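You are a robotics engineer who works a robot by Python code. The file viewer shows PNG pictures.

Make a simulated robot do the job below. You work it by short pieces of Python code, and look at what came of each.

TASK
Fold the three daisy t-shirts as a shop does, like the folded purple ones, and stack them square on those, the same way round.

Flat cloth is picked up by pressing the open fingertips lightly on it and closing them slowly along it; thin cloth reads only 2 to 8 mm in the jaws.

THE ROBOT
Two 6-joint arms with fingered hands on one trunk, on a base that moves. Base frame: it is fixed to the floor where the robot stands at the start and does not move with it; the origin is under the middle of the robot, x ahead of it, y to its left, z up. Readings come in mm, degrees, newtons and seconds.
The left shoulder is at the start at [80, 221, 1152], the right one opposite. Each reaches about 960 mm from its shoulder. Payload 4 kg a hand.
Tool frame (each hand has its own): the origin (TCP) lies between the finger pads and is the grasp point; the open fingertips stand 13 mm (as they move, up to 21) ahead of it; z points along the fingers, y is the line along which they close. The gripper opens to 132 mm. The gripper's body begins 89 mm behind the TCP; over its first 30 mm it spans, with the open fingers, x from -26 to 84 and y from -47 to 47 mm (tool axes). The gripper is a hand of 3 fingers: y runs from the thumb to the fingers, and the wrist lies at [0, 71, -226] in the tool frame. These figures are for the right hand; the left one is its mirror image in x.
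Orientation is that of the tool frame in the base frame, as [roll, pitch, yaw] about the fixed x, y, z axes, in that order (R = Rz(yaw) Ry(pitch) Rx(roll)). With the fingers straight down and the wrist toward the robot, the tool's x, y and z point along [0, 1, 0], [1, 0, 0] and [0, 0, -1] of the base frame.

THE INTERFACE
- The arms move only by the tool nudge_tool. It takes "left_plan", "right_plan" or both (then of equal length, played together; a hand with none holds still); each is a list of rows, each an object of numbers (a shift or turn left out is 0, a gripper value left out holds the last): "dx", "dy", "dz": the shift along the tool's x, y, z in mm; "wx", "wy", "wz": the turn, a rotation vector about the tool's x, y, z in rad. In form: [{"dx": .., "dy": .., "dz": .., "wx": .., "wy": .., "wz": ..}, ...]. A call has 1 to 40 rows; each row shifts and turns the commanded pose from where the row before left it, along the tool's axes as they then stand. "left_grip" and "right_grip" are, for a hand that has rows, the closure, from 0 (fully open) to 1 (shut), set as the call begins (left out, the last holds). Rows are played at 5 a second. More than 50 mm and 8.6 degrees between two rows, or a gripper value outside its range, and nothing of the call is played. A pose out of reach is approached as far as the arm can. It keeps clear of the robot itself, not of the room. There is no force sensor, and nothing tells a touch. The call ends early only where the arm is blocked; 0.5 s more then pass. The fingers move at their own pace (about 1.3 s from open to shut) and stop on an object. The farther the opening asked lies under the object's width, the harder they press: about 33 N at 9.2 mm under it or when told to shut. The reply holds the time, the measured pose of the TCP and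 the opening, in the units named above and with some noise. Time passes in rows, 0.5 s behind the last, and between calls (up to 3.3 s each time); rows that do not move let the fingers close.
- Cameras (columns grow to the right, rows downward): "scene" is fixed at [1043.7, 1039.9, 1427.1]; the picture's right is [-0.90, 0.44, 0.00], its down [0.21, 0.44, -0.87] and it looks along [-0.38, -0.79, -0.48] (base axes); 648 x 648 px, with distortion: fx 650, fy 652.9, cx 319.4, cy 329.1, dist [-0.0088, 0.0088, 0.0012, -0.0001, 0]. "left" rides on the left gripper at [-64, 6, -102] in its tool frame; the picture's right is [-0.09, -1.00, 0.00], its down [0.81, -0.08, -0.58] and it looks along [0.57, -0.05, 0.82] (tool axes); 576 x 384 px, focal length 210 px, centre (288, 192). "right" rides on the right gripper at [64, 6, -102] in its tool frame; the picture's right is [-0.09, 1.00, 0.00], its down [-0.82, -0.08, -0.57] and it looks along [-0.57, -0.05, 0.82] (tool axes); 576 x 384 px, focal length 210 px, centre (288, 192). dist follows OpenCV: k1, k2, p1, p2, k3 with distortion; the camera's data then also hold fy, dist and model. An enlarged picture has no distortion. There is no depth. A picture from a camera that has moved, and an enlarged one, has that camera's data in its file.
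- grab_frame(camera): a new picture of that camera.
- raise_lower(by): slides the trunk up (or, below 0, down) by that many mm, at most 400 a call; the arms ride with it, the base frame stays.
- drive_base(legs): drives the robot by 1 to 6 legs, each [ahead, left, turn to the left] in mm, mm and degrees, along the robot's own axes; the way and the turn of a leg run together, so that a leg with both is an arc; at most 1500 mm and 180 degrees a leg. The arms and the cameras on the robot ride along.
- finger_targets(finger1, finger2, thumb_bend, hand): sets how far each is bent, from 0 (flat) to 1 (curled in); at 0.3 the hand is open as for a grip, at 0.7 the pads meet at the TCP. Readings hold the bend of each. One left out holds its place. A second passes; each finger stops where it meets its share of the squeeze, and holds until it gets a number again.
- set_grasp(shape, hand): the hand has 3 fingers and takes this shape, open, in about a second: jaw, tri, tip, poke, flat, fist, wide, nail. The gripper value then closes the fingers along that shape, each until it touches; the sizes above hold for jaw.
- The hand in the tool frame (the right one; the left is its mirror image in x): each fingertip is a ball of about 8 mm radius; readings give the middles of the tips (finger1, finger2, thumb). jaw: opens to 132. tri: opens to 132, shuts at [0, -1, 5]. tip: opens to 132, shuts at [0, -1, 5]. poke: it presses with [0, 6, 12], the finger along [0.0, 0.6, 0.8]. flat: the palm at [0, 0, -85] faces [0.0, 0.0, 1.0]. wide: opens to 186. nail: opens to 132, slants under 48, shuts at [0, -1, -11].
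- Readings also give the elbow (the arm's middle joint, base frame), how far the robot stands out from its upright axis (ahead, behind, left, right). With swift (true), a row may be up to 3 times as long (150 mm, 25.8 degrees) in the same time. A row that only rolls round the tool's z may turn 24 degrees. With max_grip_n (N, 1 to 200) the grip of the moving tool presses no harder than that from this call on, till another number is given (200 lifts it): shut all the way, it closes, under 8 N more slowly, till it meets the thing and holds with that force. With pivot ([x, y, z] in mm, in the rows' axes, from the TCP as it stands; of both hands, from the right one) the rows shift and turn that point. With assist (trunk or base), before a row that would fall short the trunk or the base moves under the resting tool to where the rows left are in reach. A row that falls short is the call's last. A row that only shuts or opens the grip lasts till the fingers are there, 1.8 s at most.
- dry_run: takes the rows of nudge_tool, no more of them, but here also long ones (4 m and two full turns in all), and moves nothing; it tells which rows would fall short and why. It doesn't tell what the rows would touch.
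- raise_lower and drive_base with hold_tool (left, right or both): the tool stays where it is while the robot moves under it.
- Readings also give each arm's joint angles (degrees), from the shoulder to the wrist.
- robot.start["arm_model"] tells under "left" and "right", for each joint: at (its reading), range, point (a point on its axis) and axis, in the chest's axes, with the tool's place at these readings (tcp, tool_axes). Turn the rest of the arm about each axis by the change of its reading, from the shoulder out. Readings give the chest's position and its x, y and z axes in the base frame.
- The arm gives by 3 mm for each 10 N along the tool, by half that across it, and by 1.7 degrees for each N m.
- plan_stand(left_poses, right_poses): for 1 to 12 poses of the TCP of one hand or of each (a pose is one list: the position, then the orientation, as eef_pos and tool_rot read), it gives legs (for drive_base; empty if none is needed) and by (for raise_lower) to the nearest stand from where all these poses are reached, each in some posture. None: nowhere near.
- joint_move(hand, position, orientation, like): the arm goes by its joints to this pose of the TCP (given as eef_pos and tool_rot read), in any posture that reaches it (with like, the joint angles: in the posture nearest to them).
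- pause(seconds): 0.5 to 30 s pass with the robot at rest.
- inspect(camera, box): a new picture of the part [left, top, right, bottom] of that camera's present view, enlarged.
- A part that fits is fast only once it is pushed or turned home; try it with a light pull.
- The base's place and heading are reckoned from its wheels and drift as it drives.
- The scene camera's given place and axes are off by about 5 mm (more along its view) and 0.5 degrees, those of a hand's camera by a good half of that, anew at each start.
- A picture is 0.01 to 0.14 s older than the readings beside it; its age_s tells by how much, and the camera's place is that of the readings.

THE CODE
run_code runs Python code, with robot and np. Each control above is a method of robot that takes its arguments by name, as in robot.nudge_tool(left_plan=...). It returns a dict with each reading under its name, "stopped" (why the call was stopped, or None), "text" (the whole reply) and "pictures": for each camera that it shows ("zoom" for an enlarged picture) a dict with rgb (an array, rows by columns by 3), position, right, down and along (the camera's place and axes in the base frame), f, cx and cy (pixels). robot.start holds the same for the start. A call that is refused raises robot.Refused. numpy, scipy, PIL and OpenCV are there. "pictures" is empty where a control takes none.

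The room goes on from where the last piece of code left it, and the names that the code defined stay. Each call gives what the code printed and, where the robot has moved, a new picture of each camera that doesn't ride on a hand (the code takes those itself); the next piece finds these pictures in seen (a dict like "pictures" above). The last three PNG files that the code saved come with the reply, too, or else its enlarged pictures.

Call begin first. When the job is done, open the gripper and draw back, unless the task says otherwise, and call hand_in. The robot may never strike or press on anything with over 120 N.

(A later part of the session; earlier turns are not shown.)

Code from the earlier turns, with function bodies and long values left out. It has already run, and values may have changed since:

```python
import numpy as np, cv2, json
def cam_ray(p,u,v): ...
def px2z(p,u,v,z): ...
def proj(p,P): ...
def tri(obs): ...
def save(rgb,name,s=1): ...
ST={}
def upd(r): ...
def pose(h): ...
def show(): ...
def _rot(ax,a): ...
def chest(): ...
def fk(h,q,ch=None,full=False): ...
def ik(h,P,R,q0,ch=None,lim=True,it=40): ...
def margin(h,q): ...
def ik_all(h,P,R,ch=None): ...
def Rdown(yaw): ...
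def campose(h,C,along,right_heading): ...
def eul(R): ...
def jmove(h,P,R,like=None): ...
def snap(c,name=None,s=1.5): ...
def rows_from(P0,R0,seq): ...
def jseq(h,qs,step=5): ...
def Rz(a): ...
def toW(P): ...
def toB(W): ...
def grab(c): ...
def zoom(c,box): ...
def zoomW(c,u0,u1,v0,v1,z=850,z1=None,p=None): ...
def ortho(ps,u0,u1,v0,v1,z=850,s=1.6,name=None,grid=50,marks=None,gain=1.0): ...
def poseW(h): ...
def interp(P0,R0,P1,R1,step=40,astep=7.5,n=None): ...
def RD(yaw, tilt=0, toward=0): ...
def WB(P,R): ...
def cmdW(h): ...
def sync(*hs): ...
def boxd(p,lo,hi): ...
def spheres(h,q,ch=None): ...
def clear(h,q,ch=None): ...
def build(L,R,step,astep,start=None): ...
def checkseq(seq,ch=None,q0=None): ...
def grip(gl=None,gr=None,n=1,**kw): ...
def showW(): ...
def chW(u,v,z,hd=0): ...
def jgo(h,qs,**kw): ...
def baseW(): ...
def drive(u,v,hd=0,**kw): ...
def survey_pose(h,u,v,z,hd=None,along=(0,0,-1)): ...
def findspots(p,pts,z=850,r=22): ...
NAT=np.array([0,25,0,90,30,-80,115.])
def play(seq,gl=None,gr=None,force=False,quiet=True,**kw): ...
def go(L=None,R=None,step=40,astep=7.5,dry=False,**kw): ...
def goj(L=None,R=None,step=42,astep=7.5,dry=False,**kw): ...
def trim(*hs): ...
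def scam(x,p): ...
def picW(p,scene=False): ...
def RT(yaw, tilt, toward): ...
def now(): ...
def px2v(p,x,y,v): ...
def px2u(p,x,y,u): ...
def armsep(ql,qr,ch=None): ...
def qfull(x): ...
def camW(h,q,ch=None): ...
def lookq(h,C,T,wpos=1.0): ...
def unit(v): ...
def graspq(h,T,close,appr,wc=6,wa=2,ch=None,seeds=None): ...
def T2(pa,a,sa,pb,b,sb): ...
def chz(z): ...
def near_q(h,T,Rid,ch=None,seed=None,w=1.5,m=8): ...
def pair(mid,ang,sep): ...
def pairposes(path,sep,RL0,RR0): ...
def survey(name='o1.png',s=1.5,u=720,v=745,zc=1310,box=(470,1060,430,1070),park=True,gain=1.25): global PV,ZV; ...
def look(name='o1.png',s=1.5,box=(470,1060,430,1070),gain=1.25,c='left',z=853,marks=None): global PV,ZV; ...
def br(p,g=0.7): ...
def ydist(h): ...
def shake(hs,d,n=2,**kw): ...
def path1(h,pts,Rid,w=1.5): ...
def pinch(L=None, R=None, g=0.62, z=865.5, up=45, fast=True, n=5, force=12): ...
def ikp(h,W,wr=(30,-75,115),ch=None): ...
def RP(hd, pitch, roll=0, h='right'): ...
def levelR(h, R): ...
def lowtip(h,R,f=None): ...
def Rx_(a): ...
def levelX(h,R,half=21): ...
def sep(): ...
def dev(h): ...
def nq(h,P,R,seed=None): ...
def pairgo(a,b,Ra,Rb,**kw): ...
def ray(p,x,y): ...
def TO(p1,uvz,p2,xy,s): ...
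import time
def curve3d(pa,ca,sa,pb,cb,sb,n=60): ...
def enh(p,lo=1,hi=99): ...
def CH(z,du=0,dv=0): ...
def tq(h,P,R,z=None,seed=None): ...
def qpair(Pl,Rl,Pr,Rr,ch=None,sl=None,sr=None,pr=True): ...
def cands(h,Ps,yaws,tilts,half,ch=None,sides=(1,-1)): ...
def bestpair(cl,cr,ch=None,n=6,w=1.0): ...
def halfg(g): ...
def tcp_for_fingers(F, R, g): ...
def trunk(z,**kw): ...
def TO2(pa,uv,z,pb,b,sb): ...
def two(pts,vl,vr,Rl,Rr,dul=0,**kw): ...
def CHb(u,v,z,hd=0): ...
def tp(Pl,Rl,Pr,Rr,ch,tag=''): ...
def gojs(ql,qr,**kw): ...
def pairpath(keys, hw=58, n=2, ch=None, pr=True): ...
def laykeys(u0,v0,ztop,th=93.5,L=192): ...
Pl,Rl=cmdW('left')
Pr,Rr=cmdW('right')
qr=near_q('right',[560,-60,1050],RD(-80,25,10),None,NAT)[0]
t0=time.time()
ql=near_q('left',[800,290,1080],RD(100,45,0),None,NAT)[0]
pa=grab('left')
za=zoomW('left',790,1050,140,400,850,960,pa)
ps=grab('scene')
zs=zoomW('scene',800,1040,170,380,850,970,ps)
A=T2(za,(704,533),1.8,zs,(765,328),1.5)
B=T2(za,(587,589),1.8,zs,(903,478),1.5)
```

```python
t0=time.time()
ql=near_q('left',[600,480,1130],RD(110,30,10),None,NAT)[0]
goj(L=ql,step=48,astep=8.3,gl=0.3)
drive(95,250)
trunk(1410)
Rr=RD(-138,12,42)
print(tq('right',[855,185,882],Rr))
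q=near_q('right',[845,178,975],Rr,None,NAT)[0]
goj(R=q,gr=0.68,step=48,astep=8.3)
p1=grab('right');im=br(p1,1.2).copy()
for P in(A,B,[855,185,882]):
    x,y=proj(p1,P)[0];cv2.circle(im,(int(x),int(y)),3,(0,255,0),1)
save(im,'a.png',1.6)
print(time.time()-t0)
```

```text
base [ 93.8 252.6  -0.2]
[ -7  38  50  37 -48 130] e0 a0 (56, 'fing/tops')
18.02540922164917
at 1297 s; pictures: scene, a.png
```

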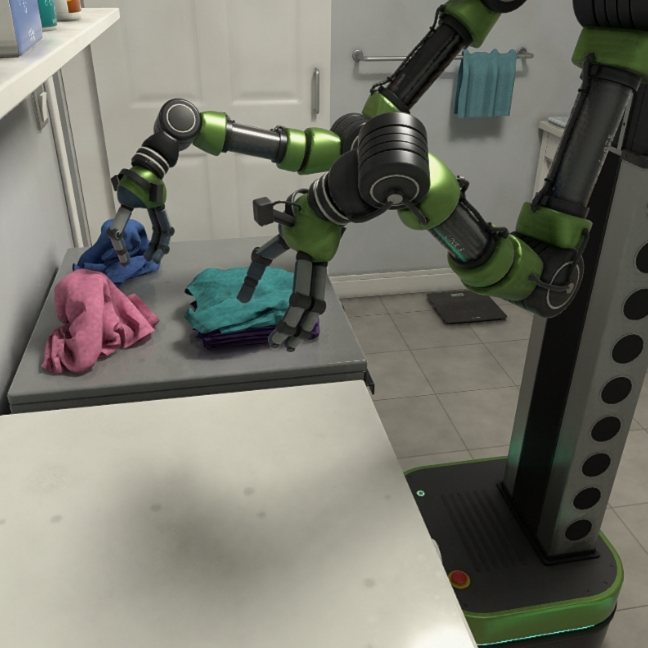

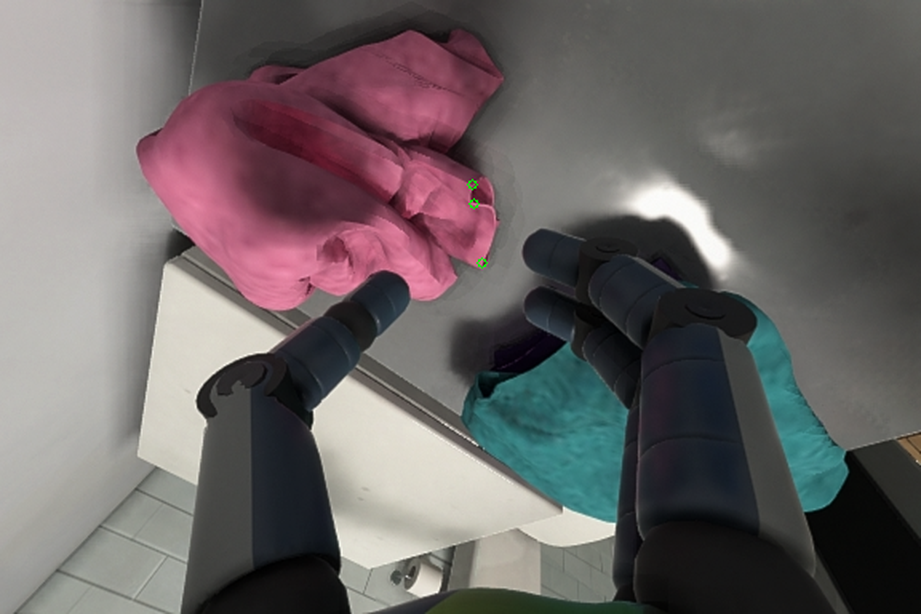

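```python
t0=time.time()
go(R=[([856,185,872],Rr)],step=25)
grip(gr=1.0,n=6,max_grip_n=22)
print(ydist('right'))
go(R=path1('right',[[856,190,930],[860,250,1020],[860,360,1080]],[Rr,RD(-125,25,30),RD(-105,40,25)]),step=45,astep=8)
print(ydist('right'))
print(time.time()-t0)
```

```text
[10.6 10.6]
[10.3  9.8]
105.8554105758667
at 1304 s; pictures: scene
```

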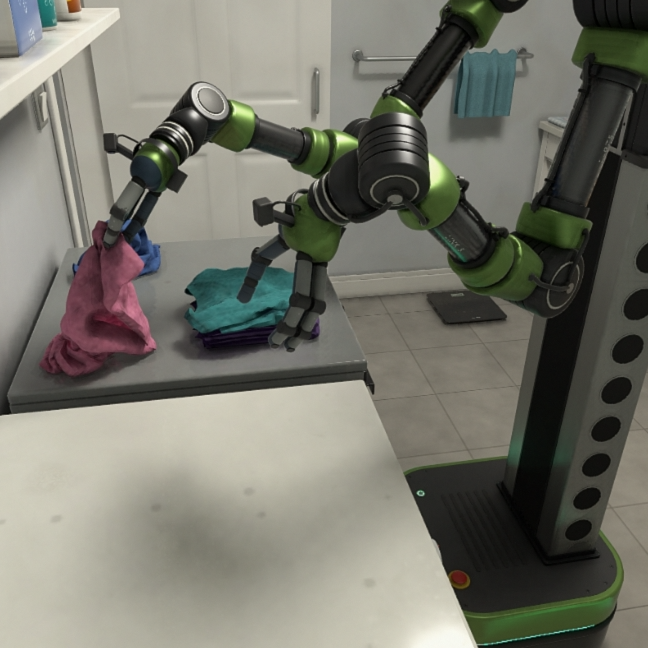

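```python
t0=time.time()
drive(94,557)
qr=near_q('right',[720,680,1190],RD(-115,25,30),None)[0]
ql=near_q('left',[545,840,1000],RP(-38,12,0,'left'),None,[36,-10,0,89,73,-107,-5])[0]
gojs(ql,qr,gl=0.3)
trunk(1570)
print(ydist('right'));showW()
pa=grab('left'); save(br(pa,1.2),'a.png',1.8)
ps=grab('scene'); zs=zoomW('scene',600,860,680,680,860,1360,ps); save(br(zs,1.2),'b.png',1.5)
print(time.time()-t0)
```

```text
base [ 91.6 552.8  -0.4]
sep (190, 'thumb/hand')
[10.3  9.8]
left [ 545.   838.  1158.7] cmd [ 545.   838.  1158.7] yaw 72 z [ 93. -30. -20.] gap 94.3 q [  48.  -18.  115.   82. -107.   11.]
right [ 718.3  679.4 1348.2] cmd [ 718.3  679.4 1348.2] yaw -112 z [ 37.  22. -90.] gap 0.1 q [-28.  35. 106.  24. -82. 147.]
t 1314.0 base [ 91.6 552.7] -0.4 chest z 1568.8
171.42759203910828
at 1316 s; pictures: scene, a.png, b.png
```

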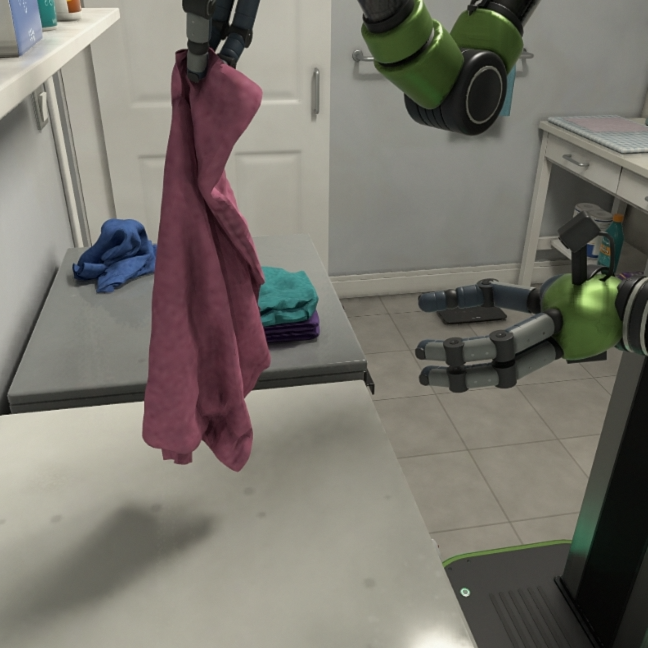

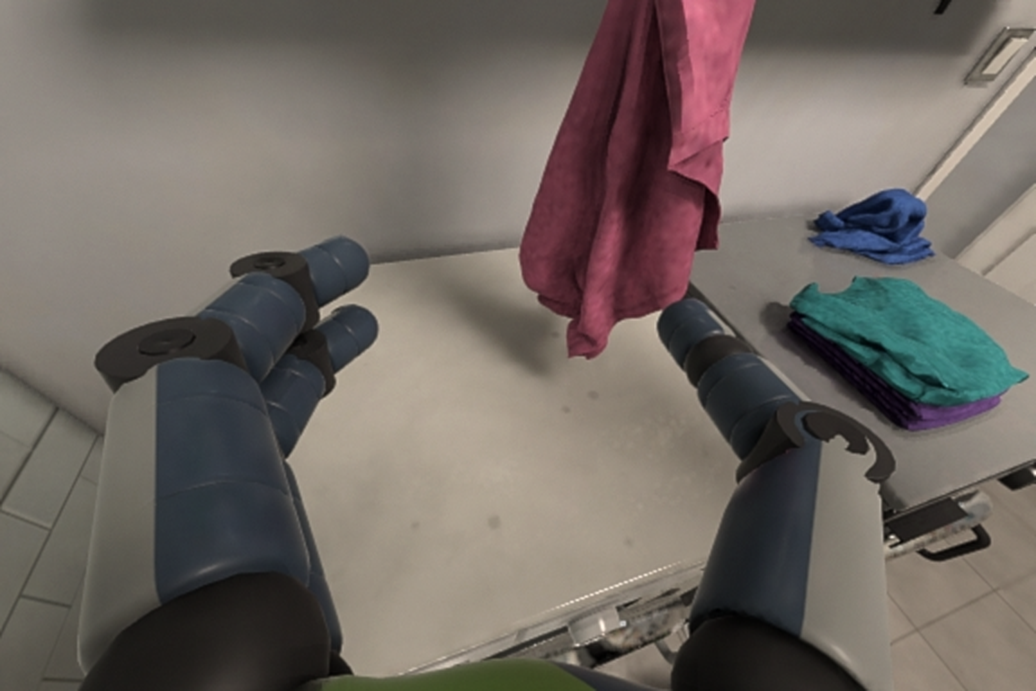

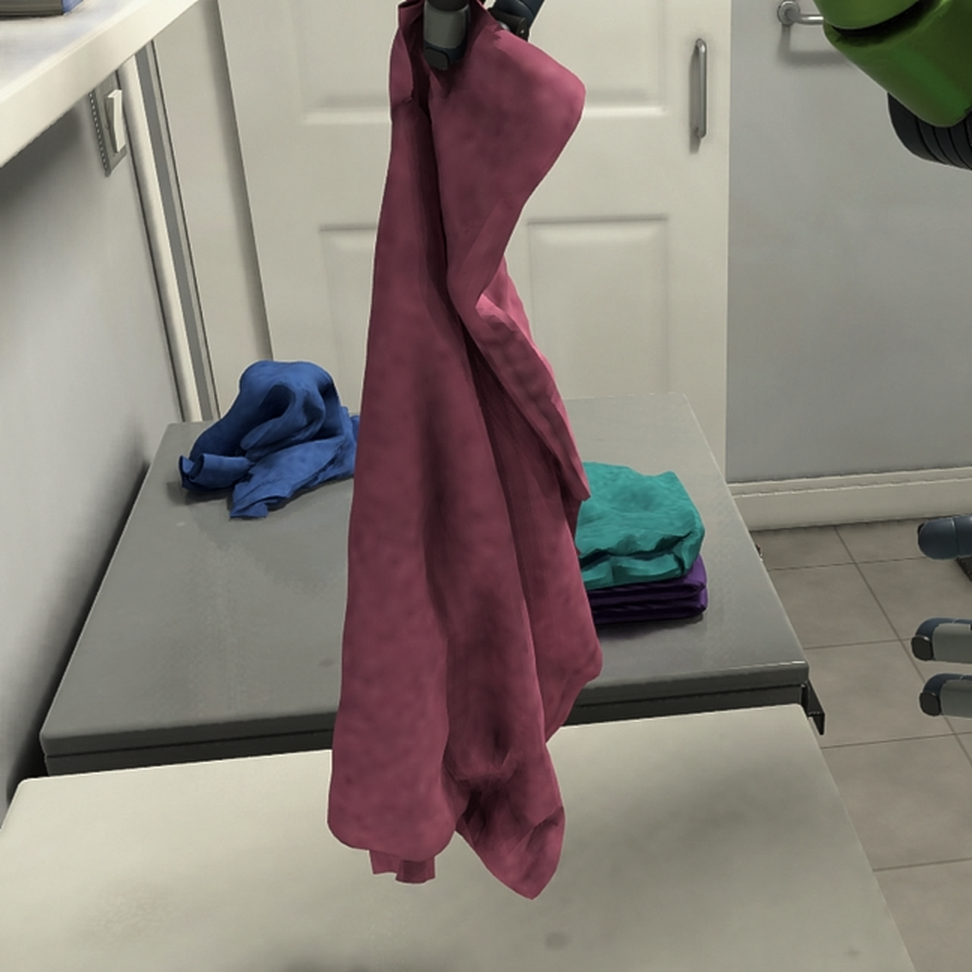

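```python
p1=grab('right'); z1=zoom('right',[170,40,430,330]); save(br(z1,1.2),'a.png',1.8)
z2=zoom('scene',[120,270,300,490]); save(enh(z2),'b.png',1.5)
z3=zoom('scene',[120,40,300,280]); save(enh(z3),'c.png',1.5)
print(np.round(p1['right'],2),np.round(p1['down'],2))
```

```text
[-0.4 -0.8 -0.4] [-0.9  0.3  0.3]
at 1321 s; pictures: a.png, b.png, c.png
```

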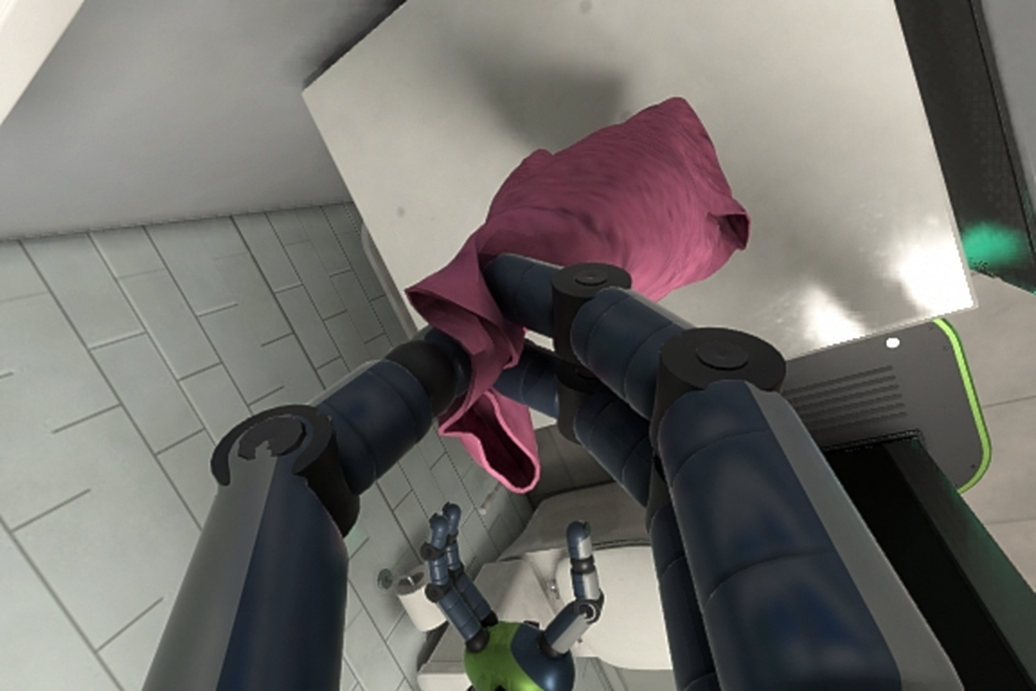

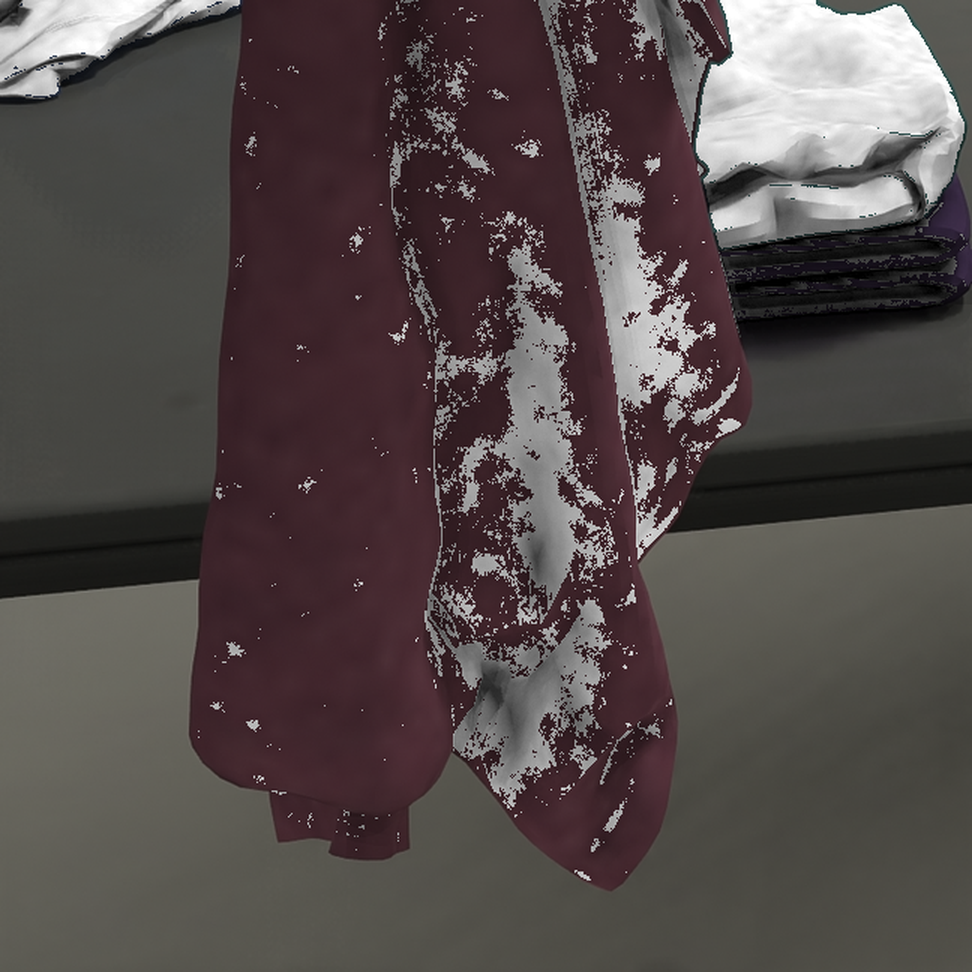

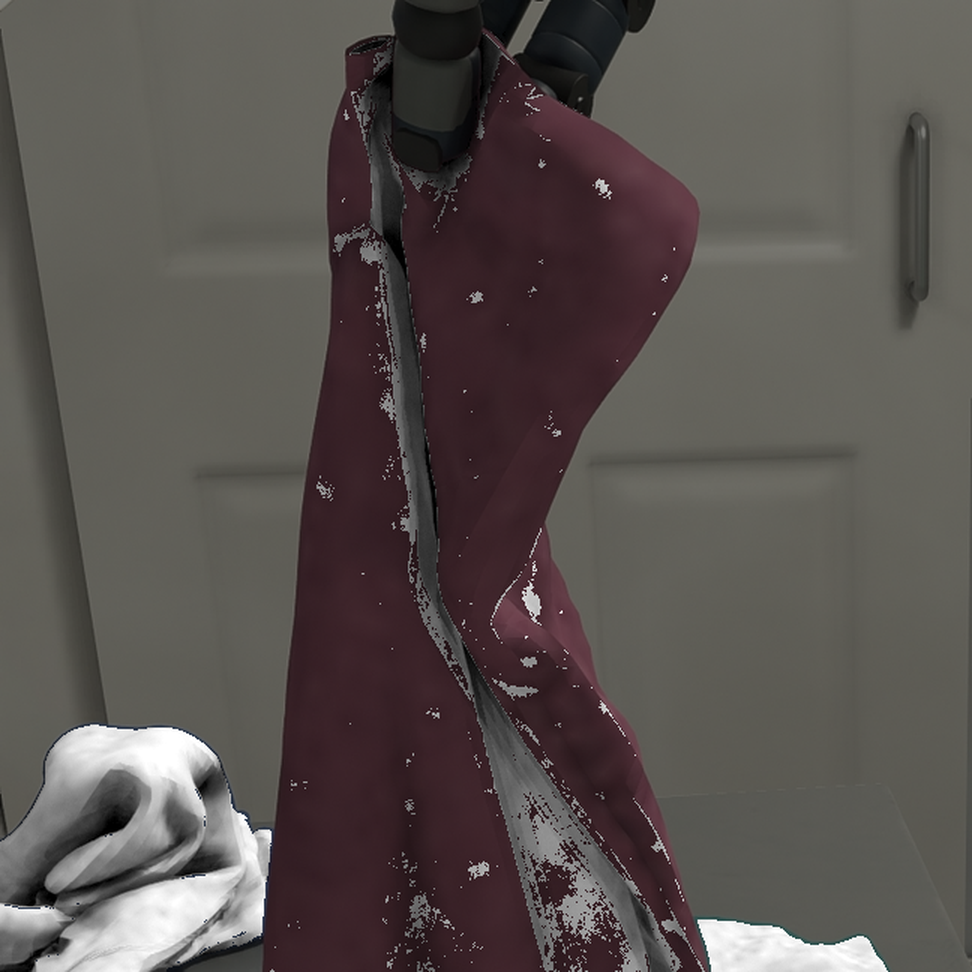

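```python
t0=time.time()
def enh(p,lo=1,hi=99.5):
    a=p['rgb'].astype(float);hsv=cv2.cvtColor(p['rgb'],cv2.COLOR_RGB2HSV);m=cv2.medianBlur(hsv[...,1],5)>70
    g=cv2.GaussianBlur(a.max(2),(0,0),.8)
    n,lab,st,_=cv2.connectedComponentsWithStats(m.astype(np.uint8));k=1+np.argmax(st[1:,4]) if n>1 else 0
    l,h=np.percentile(g[lab==k],[lo,hi]);o=np.clip((g-l)/(h-l),0,1)**.8
    out=np.clip(a/np.maximum(g,1)[...,None]*(o*235+20)[...,None],0,255);out=.45*out+.55*(o*235+20)[...,None]
    out[~m]=a[~m]*.6
    return out.astype(np.uint8)
qr,R_,e,an=near_q('right',[700,650,1340],RD(-25,45,55),None);print(qr,e,an,clear('right',qr))
ql=near_q('left',[570,830,1090],RP(-40,12,0,'left'),None)[0]
gojs(ql,qr)
print(ydist('right'));showW()
pa=grab('left'); save(enh(pa),'a.png',1.8)
ps=grab('scene'); zs=zoomW('scene',600,800,650,650,880,1360,ps); save(enh(zs),'b.png',1.5)
print(time.time()-t0)
```

```text
[ -16.4   30.4    0.   105.3   61.9 -107.    65.4] 0.0007971681876648903 10.978156318984249 (100, 'fing/shelf')
sep (246, 'elbow/elbow')
[9.  8.5]
left [ 569.5  831.1 1091. ] cmd [ 570.  830. 1090.] yaw 65 z [ 89. -40. -23.] gap 94.3 q [  43.  -11.  100.   77. -108.    1.]
right [ 699.5  648.  1341.2] cmd [ 700.  650. 1340.] yaw -36 z [ 52.  60. -61.] gap 0.1 q [ -16.   30.  106.   62. -108.   66.]
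t 1324.1 base [ 91.6 552.7] -0.4 chest z 1568.8
52.92965531349182
at 1327 s; pictures: scene, a.png, b.png
```

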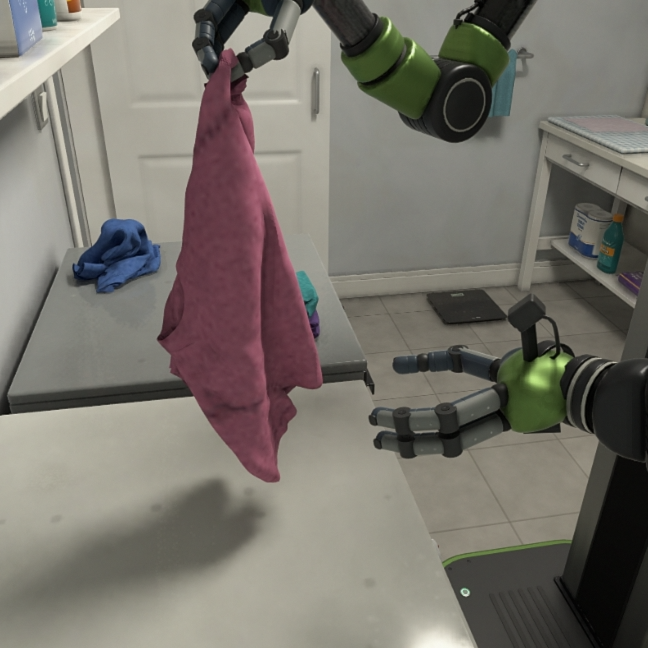

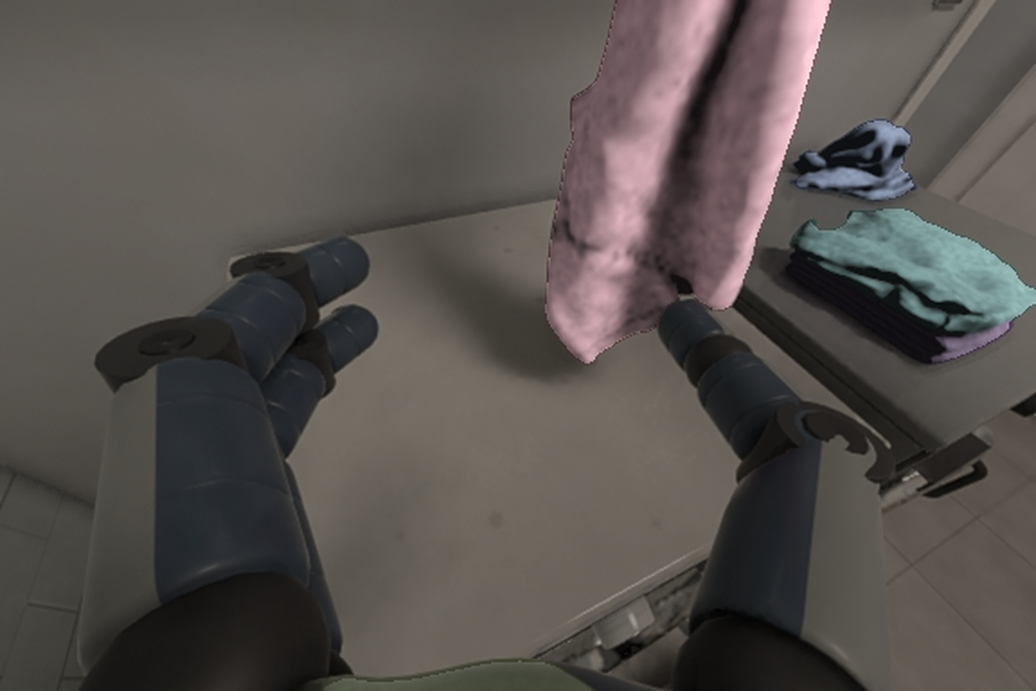

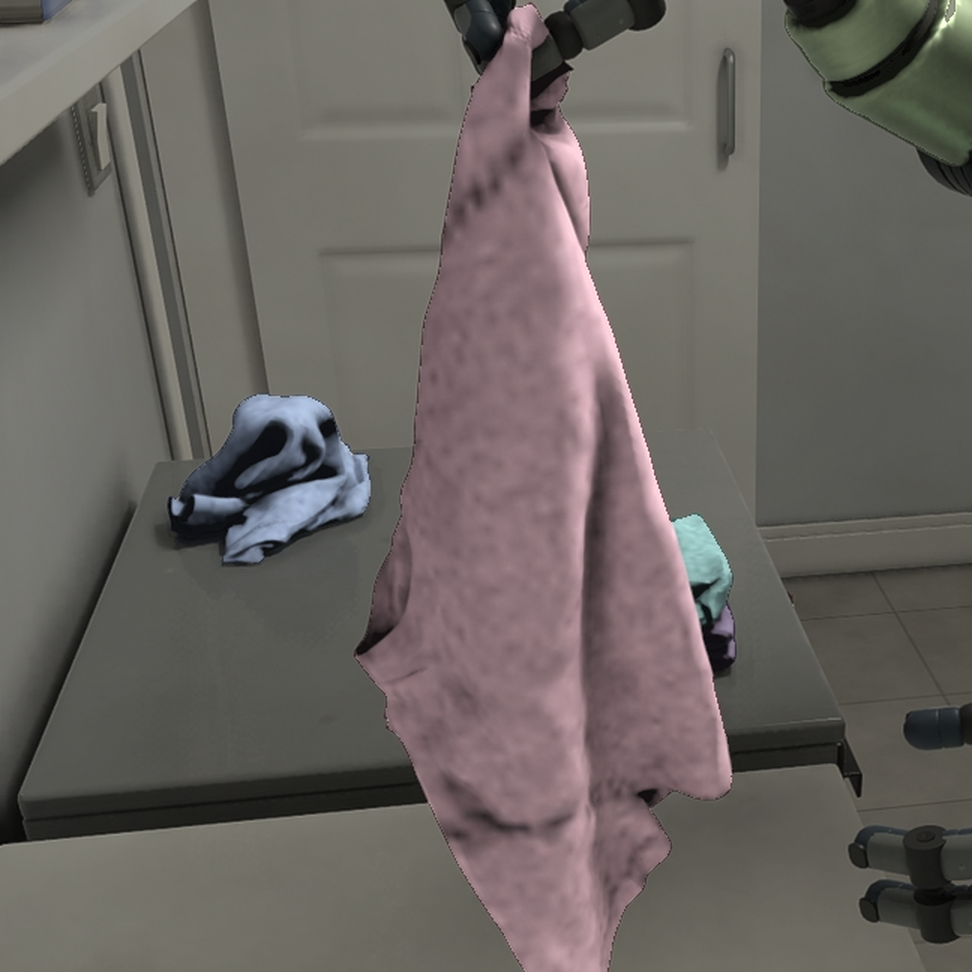

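```python
t0=time.time()
qr,R_,e,an=near_q('right',[710,650,1340],RD(-62,38,45),None)
ql=near_q('left',[560,690,1090],RP(-15,8,0,'left'),None)[0]
gojs(ql,qr)
upd(robot.pause(seconds=1.0))
pa=grab('left'); save(enh(pa),'a.png',1.8)
ps=grab('scene'); zs=zoomW('scene',600,800,650,650,880,1360,ps); save(enh(zs),'b.png',1.5)
print(time.time()-t0)
```

```text
sep (240, 'thumb/elbow')
55.56965494155884
at 1332 s; pictures: scene, a.png, b.png
```

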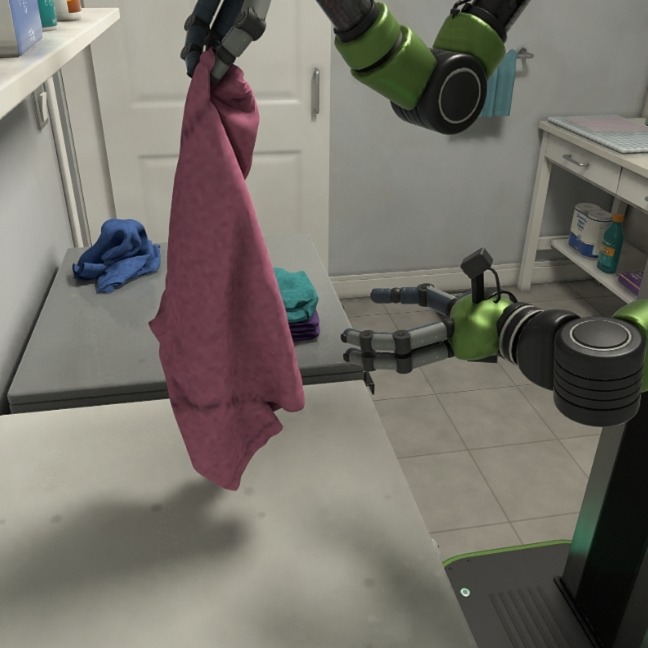

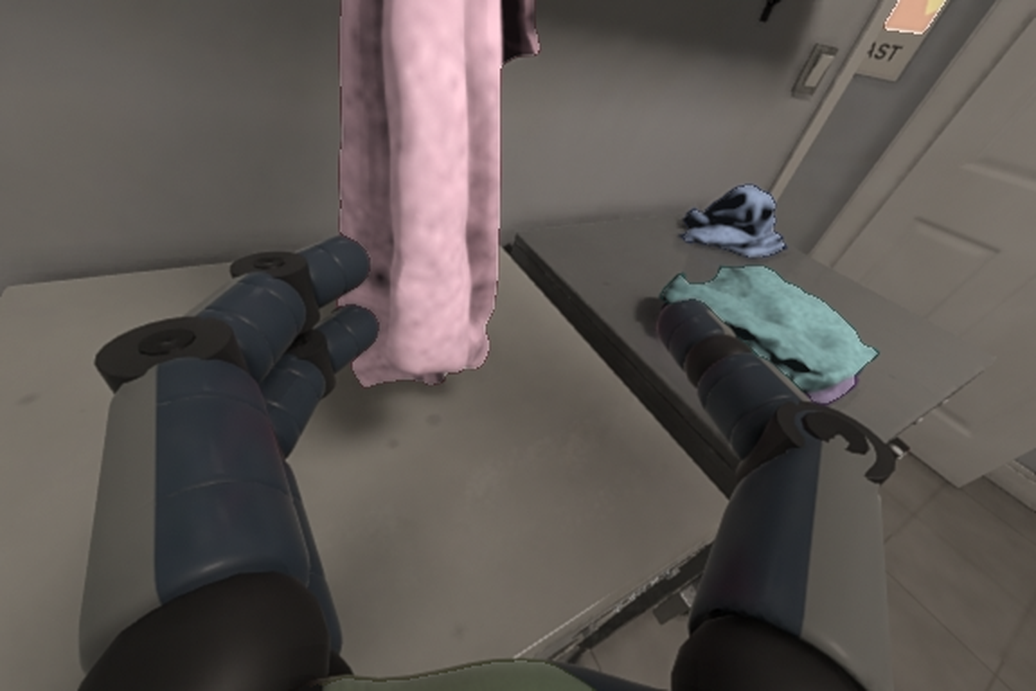

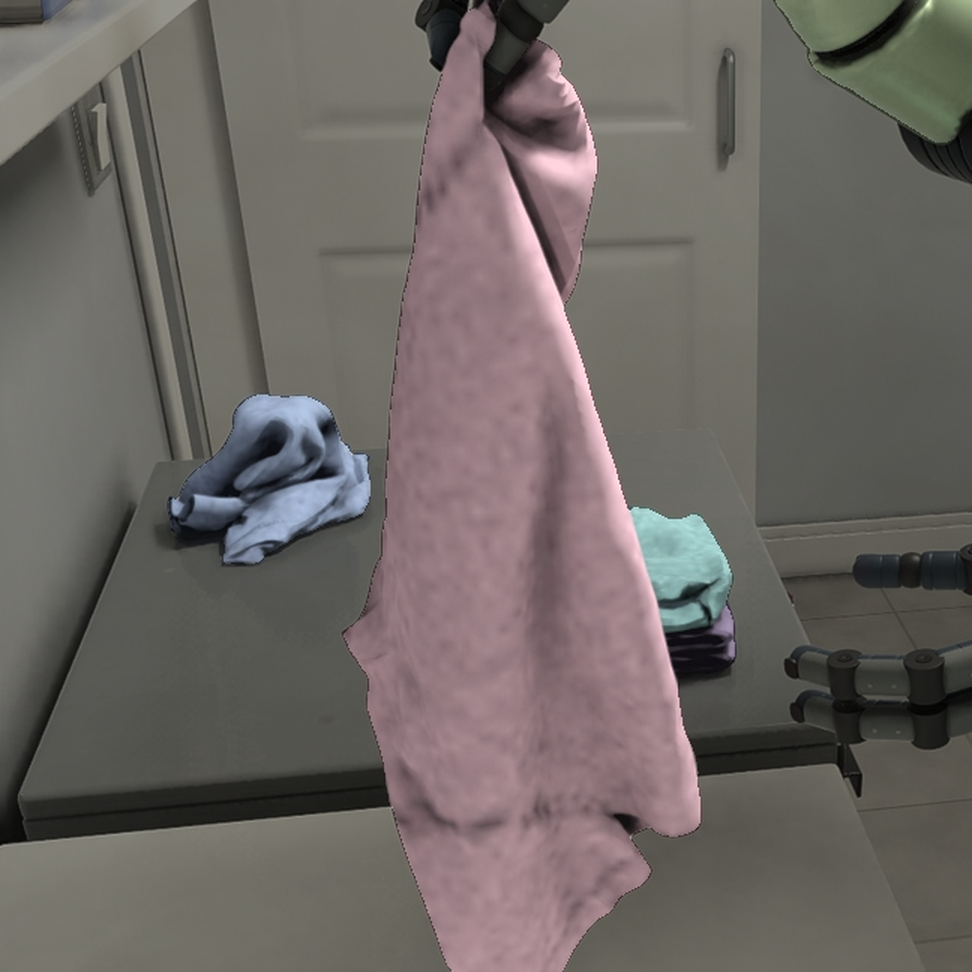

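```python
t0=time.time()
qr,R_,e,an=near_q('right',[715,670,1345],RD(-120,22,30),None)
ql=near_q('left',[555,720,1150],RP(-18,5,0,'left'),None)[0]
gojs(ql,qr)
upd(robot.pause(seconds=1.0))
pa=grab('left'); save(enh(pa),'a.png',1.8)
ps=grab('scene'); zs=zoomW('scene',600,800,650,650,1000,1360,ps); save(enh(zs),'b.png',1.5)
print(time.time()-t0)
```

```text
sep (208, 'thumb/elbow')
59.347806215286255
at 1336 s; pictures: scene, a.png, b.png
```

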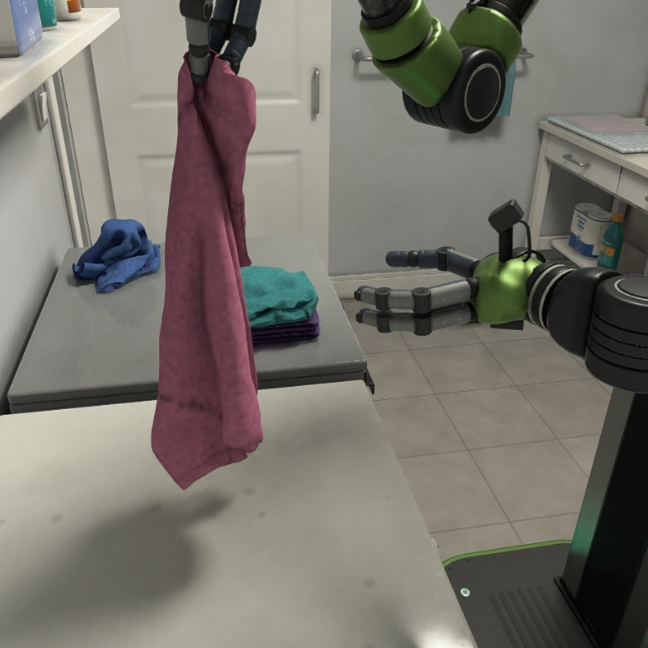

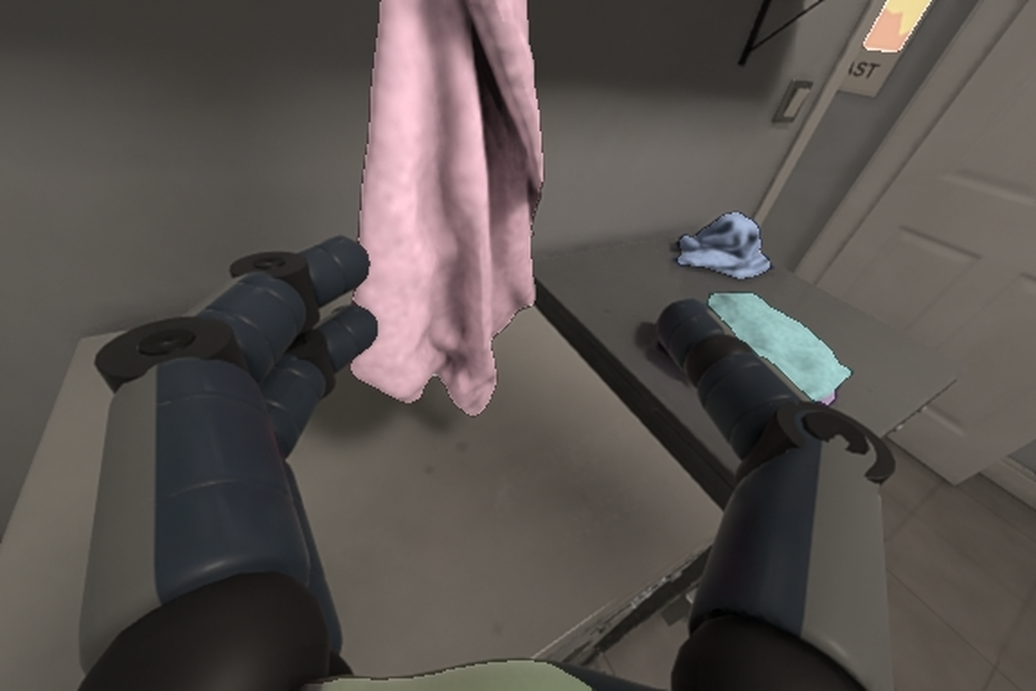

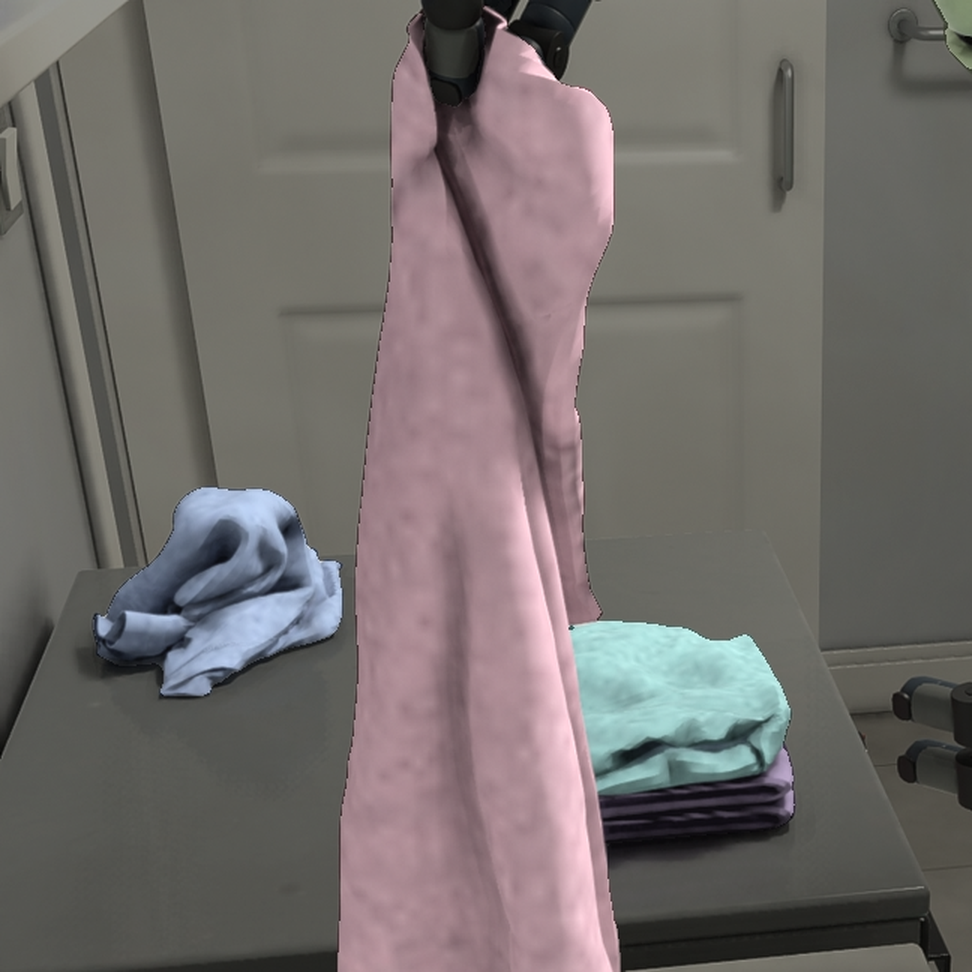

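```python
t0=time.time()
K=T2(pa,(539,198),1.8,zs,(601,618),1.5)
ql=near_q('left',[590,590,1130],RP(5,20,0,'left'),None)[0];print(ql)
gojs(ql,np.array(ST['right_joint angles'],float),gl=0.45)
pb=grab('left'); im=enh(pb).copy();x,y=proj(pb,K)[0];cv2.circle(im,(int(x),int(y)),3,(0,255,0),1);save(im,'a.png',1.8)
zb=zoom('left',[x-90,y-110,x+90,y+50]); save(enh(zb),'b.png',1.8)
print(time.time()-t0, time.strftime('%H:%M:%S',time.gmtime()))
```

```text
[ 675.4  637.  1140.1] [0.6, 0.6]
[-35.8 -20.    0.  119.7  -3.  -29.6 107.1]
sep (44, 'flange/elbow')
Traceback (most recent call last):
  File "code289", line 7, in <module>
    zb=zoom('left',[x-90,y-110,x+90,y+50]); save(enh(zb),'b.png',1.8)
  File "code11", line 17, in zoom
    return picW(robot.inspect(camera=c,box=[int(round(b)) for b in box])['pictures']['zoom'],c=='scene')
                ~~~~~~~~~~~~~^^^^^^^^^^^^^^^^^^^^^^^^^^^^^^^^^^^^^^^^^^^
Refused: -38 is not a number from 0 to 384
at 1340 s; pictures: scene, a.png
```

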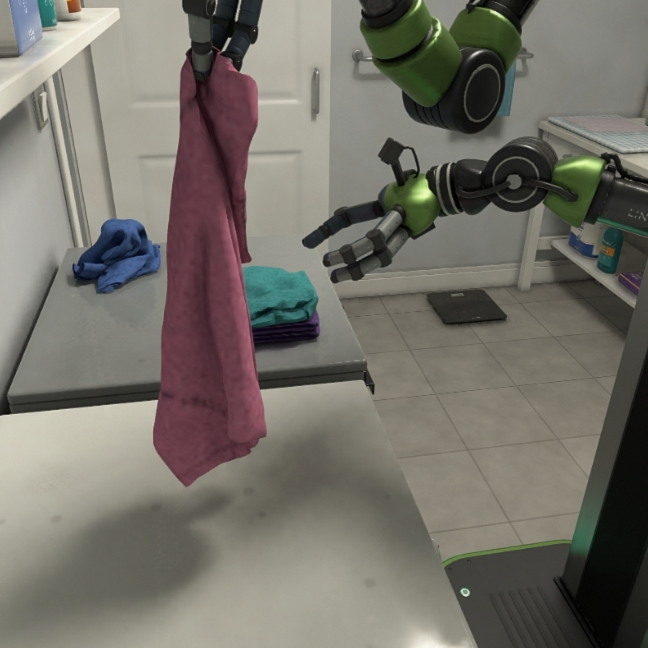

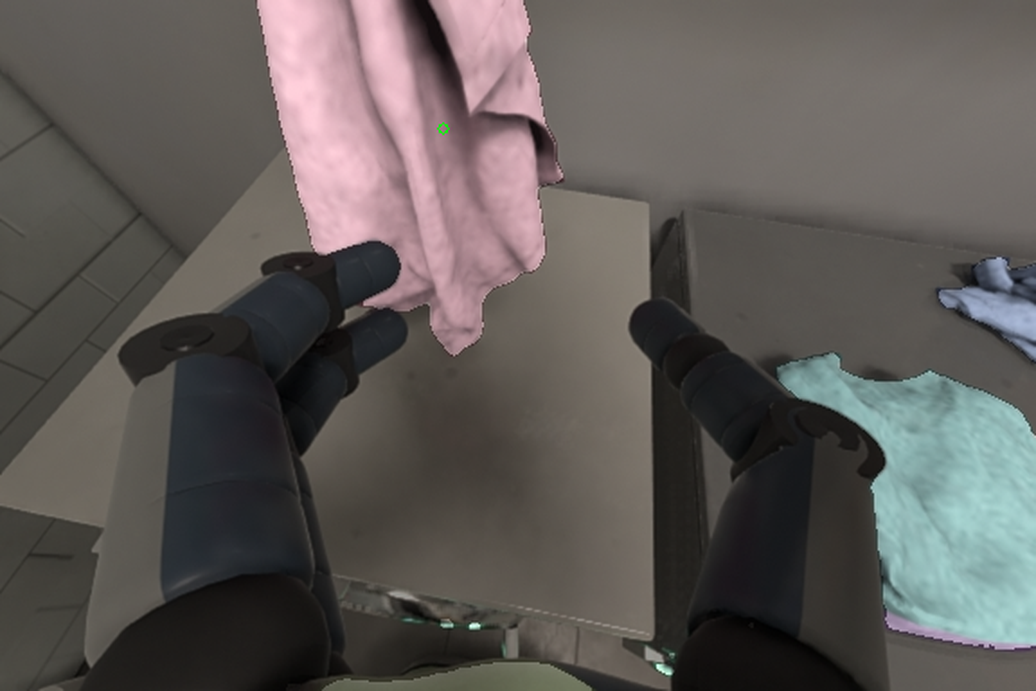

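```python
pb=grab('left'); zb=zoom('left',[190,0,370,130]); save(enh(zb),'a.png',1.8)
ps=grab('scene'); zs=zoom('scene',[190,160,300,300]); save(enh(zs),'b.png',1.3)
```

```text
at 1340 s; pictures: a.png, b.png
```

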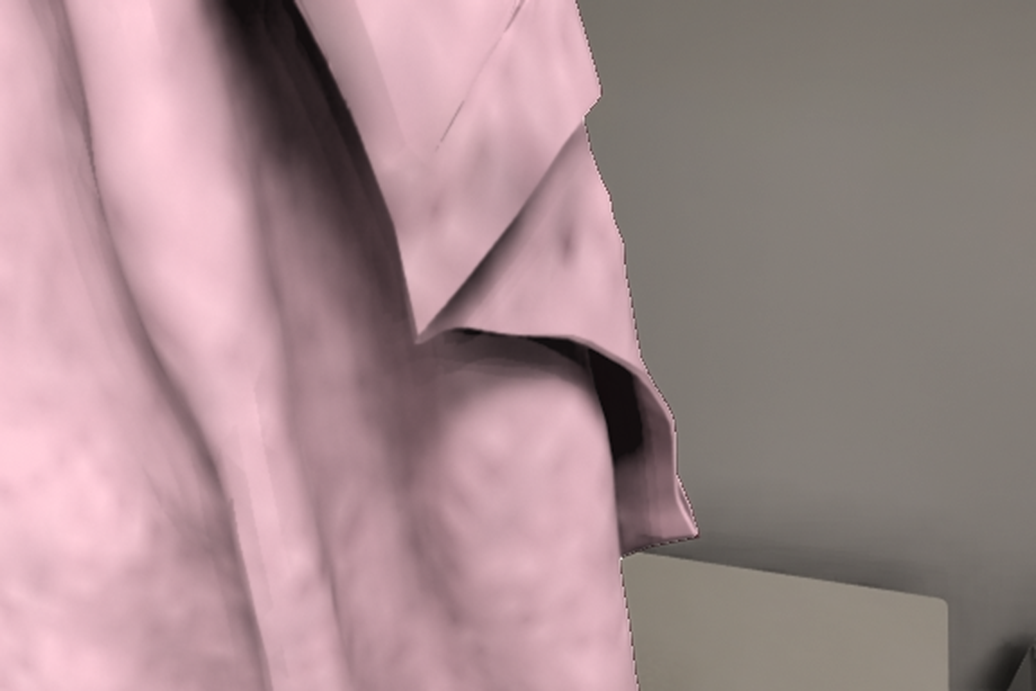

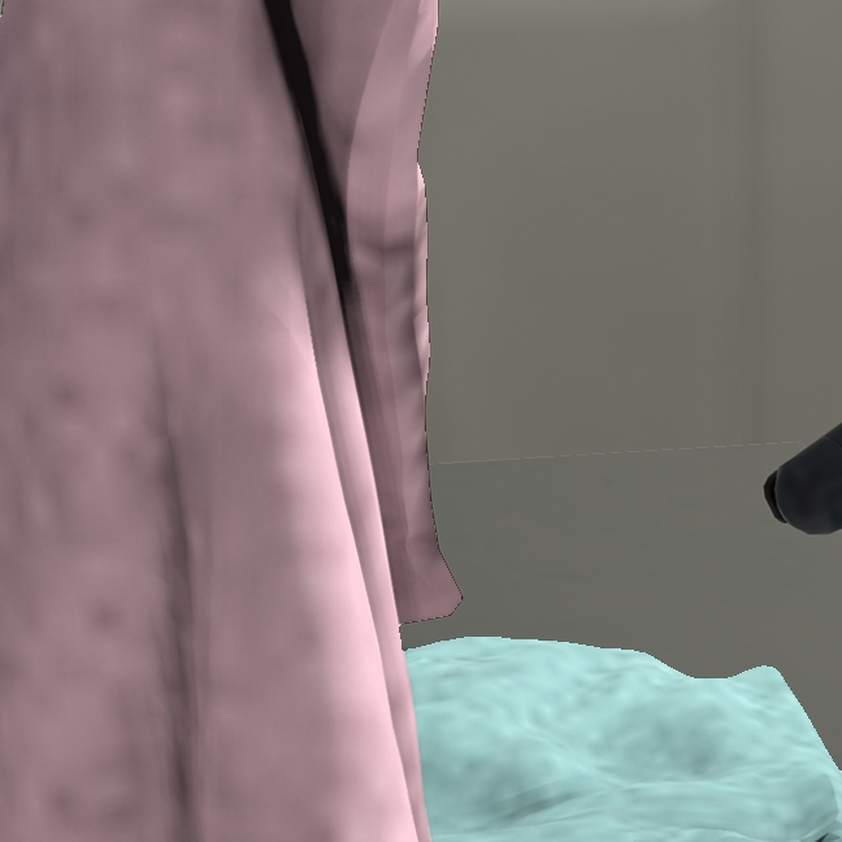

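```python
t0=time.time()
ql=near_q('left',[520,980,1200],RD(110,45,10),None,NAT)[0]
qr=near_q('right',[720,560,1300],RD(-110,25,20),None)[0]
gojs(ql,qr,gl=0.0)
trunk(1470,hold_tool='right') if False else None
go(R=path1('right',[[715,640,1210],[690,740,1090],[650,830,970]],[RD(-100,28,40),RD(-90,32,50),RD(-80,38,60)]),step=48,astep=8)
grip(gr=0.5,n=2)
go(R=path1('right',[[640,850,1040]],RD(-80,38,60)),step=48)
goj(R=near_q('right',[600,450,1130],RD(-90,25,10),None,NAT)[0],step=48,astep=8.3)
goj(L=near_q('left',[660,760,1230],RD(100,35,0),None,NAT)[0],step=48,astep=8.3)
look('o1.png',1.7,(490,950,430,1000),z=865)
print(time.time()-t0)
```

```text
sep (42, 'flange/elbow')
142.6778221130371
at 1355 s; pictures: scene, o1.png
```

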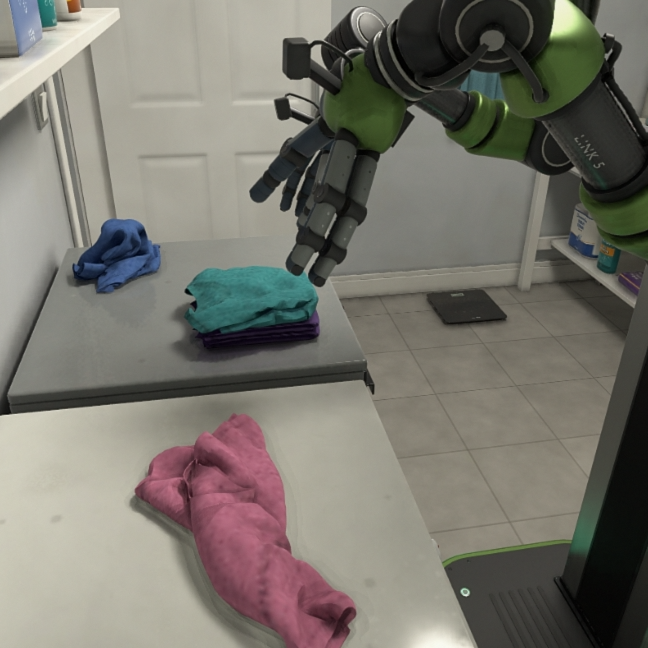

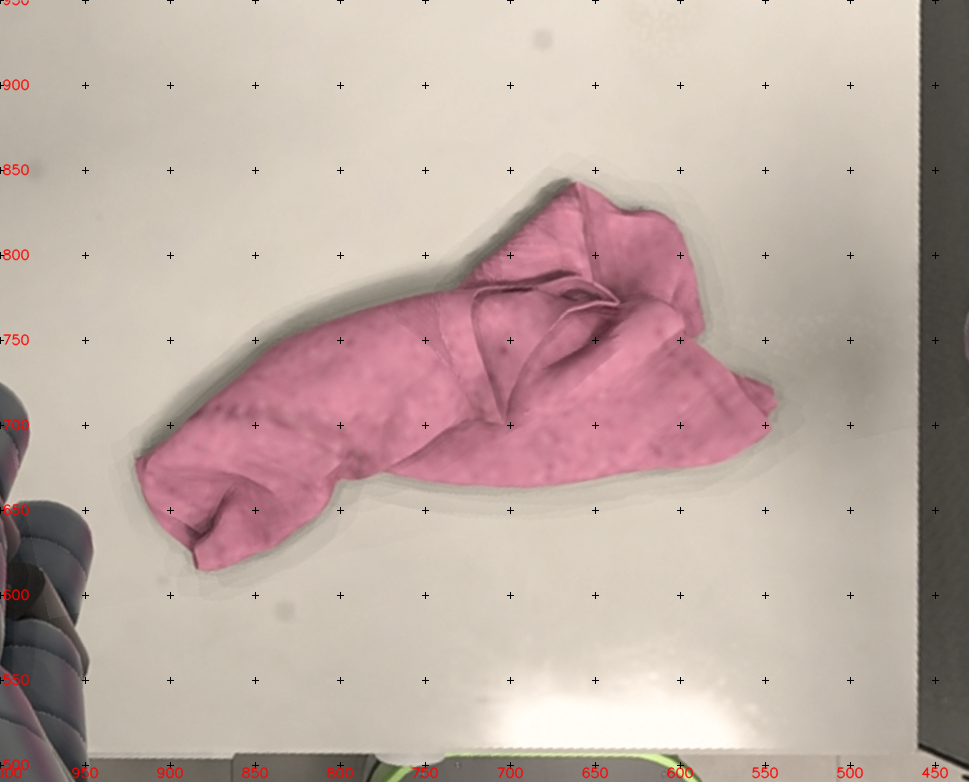

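```python
zl=zoomW('left',600,800,660,920,880,None,PV); save(enh(zl),'a.png',1.8)
ps=grab('scene'); zs=zoomW('scene',590,800,660,900,850,910,ps); save(enh(zs),'b.png',1.5)
```

```text
at 1355 s; pictures: a.png, b.png
```

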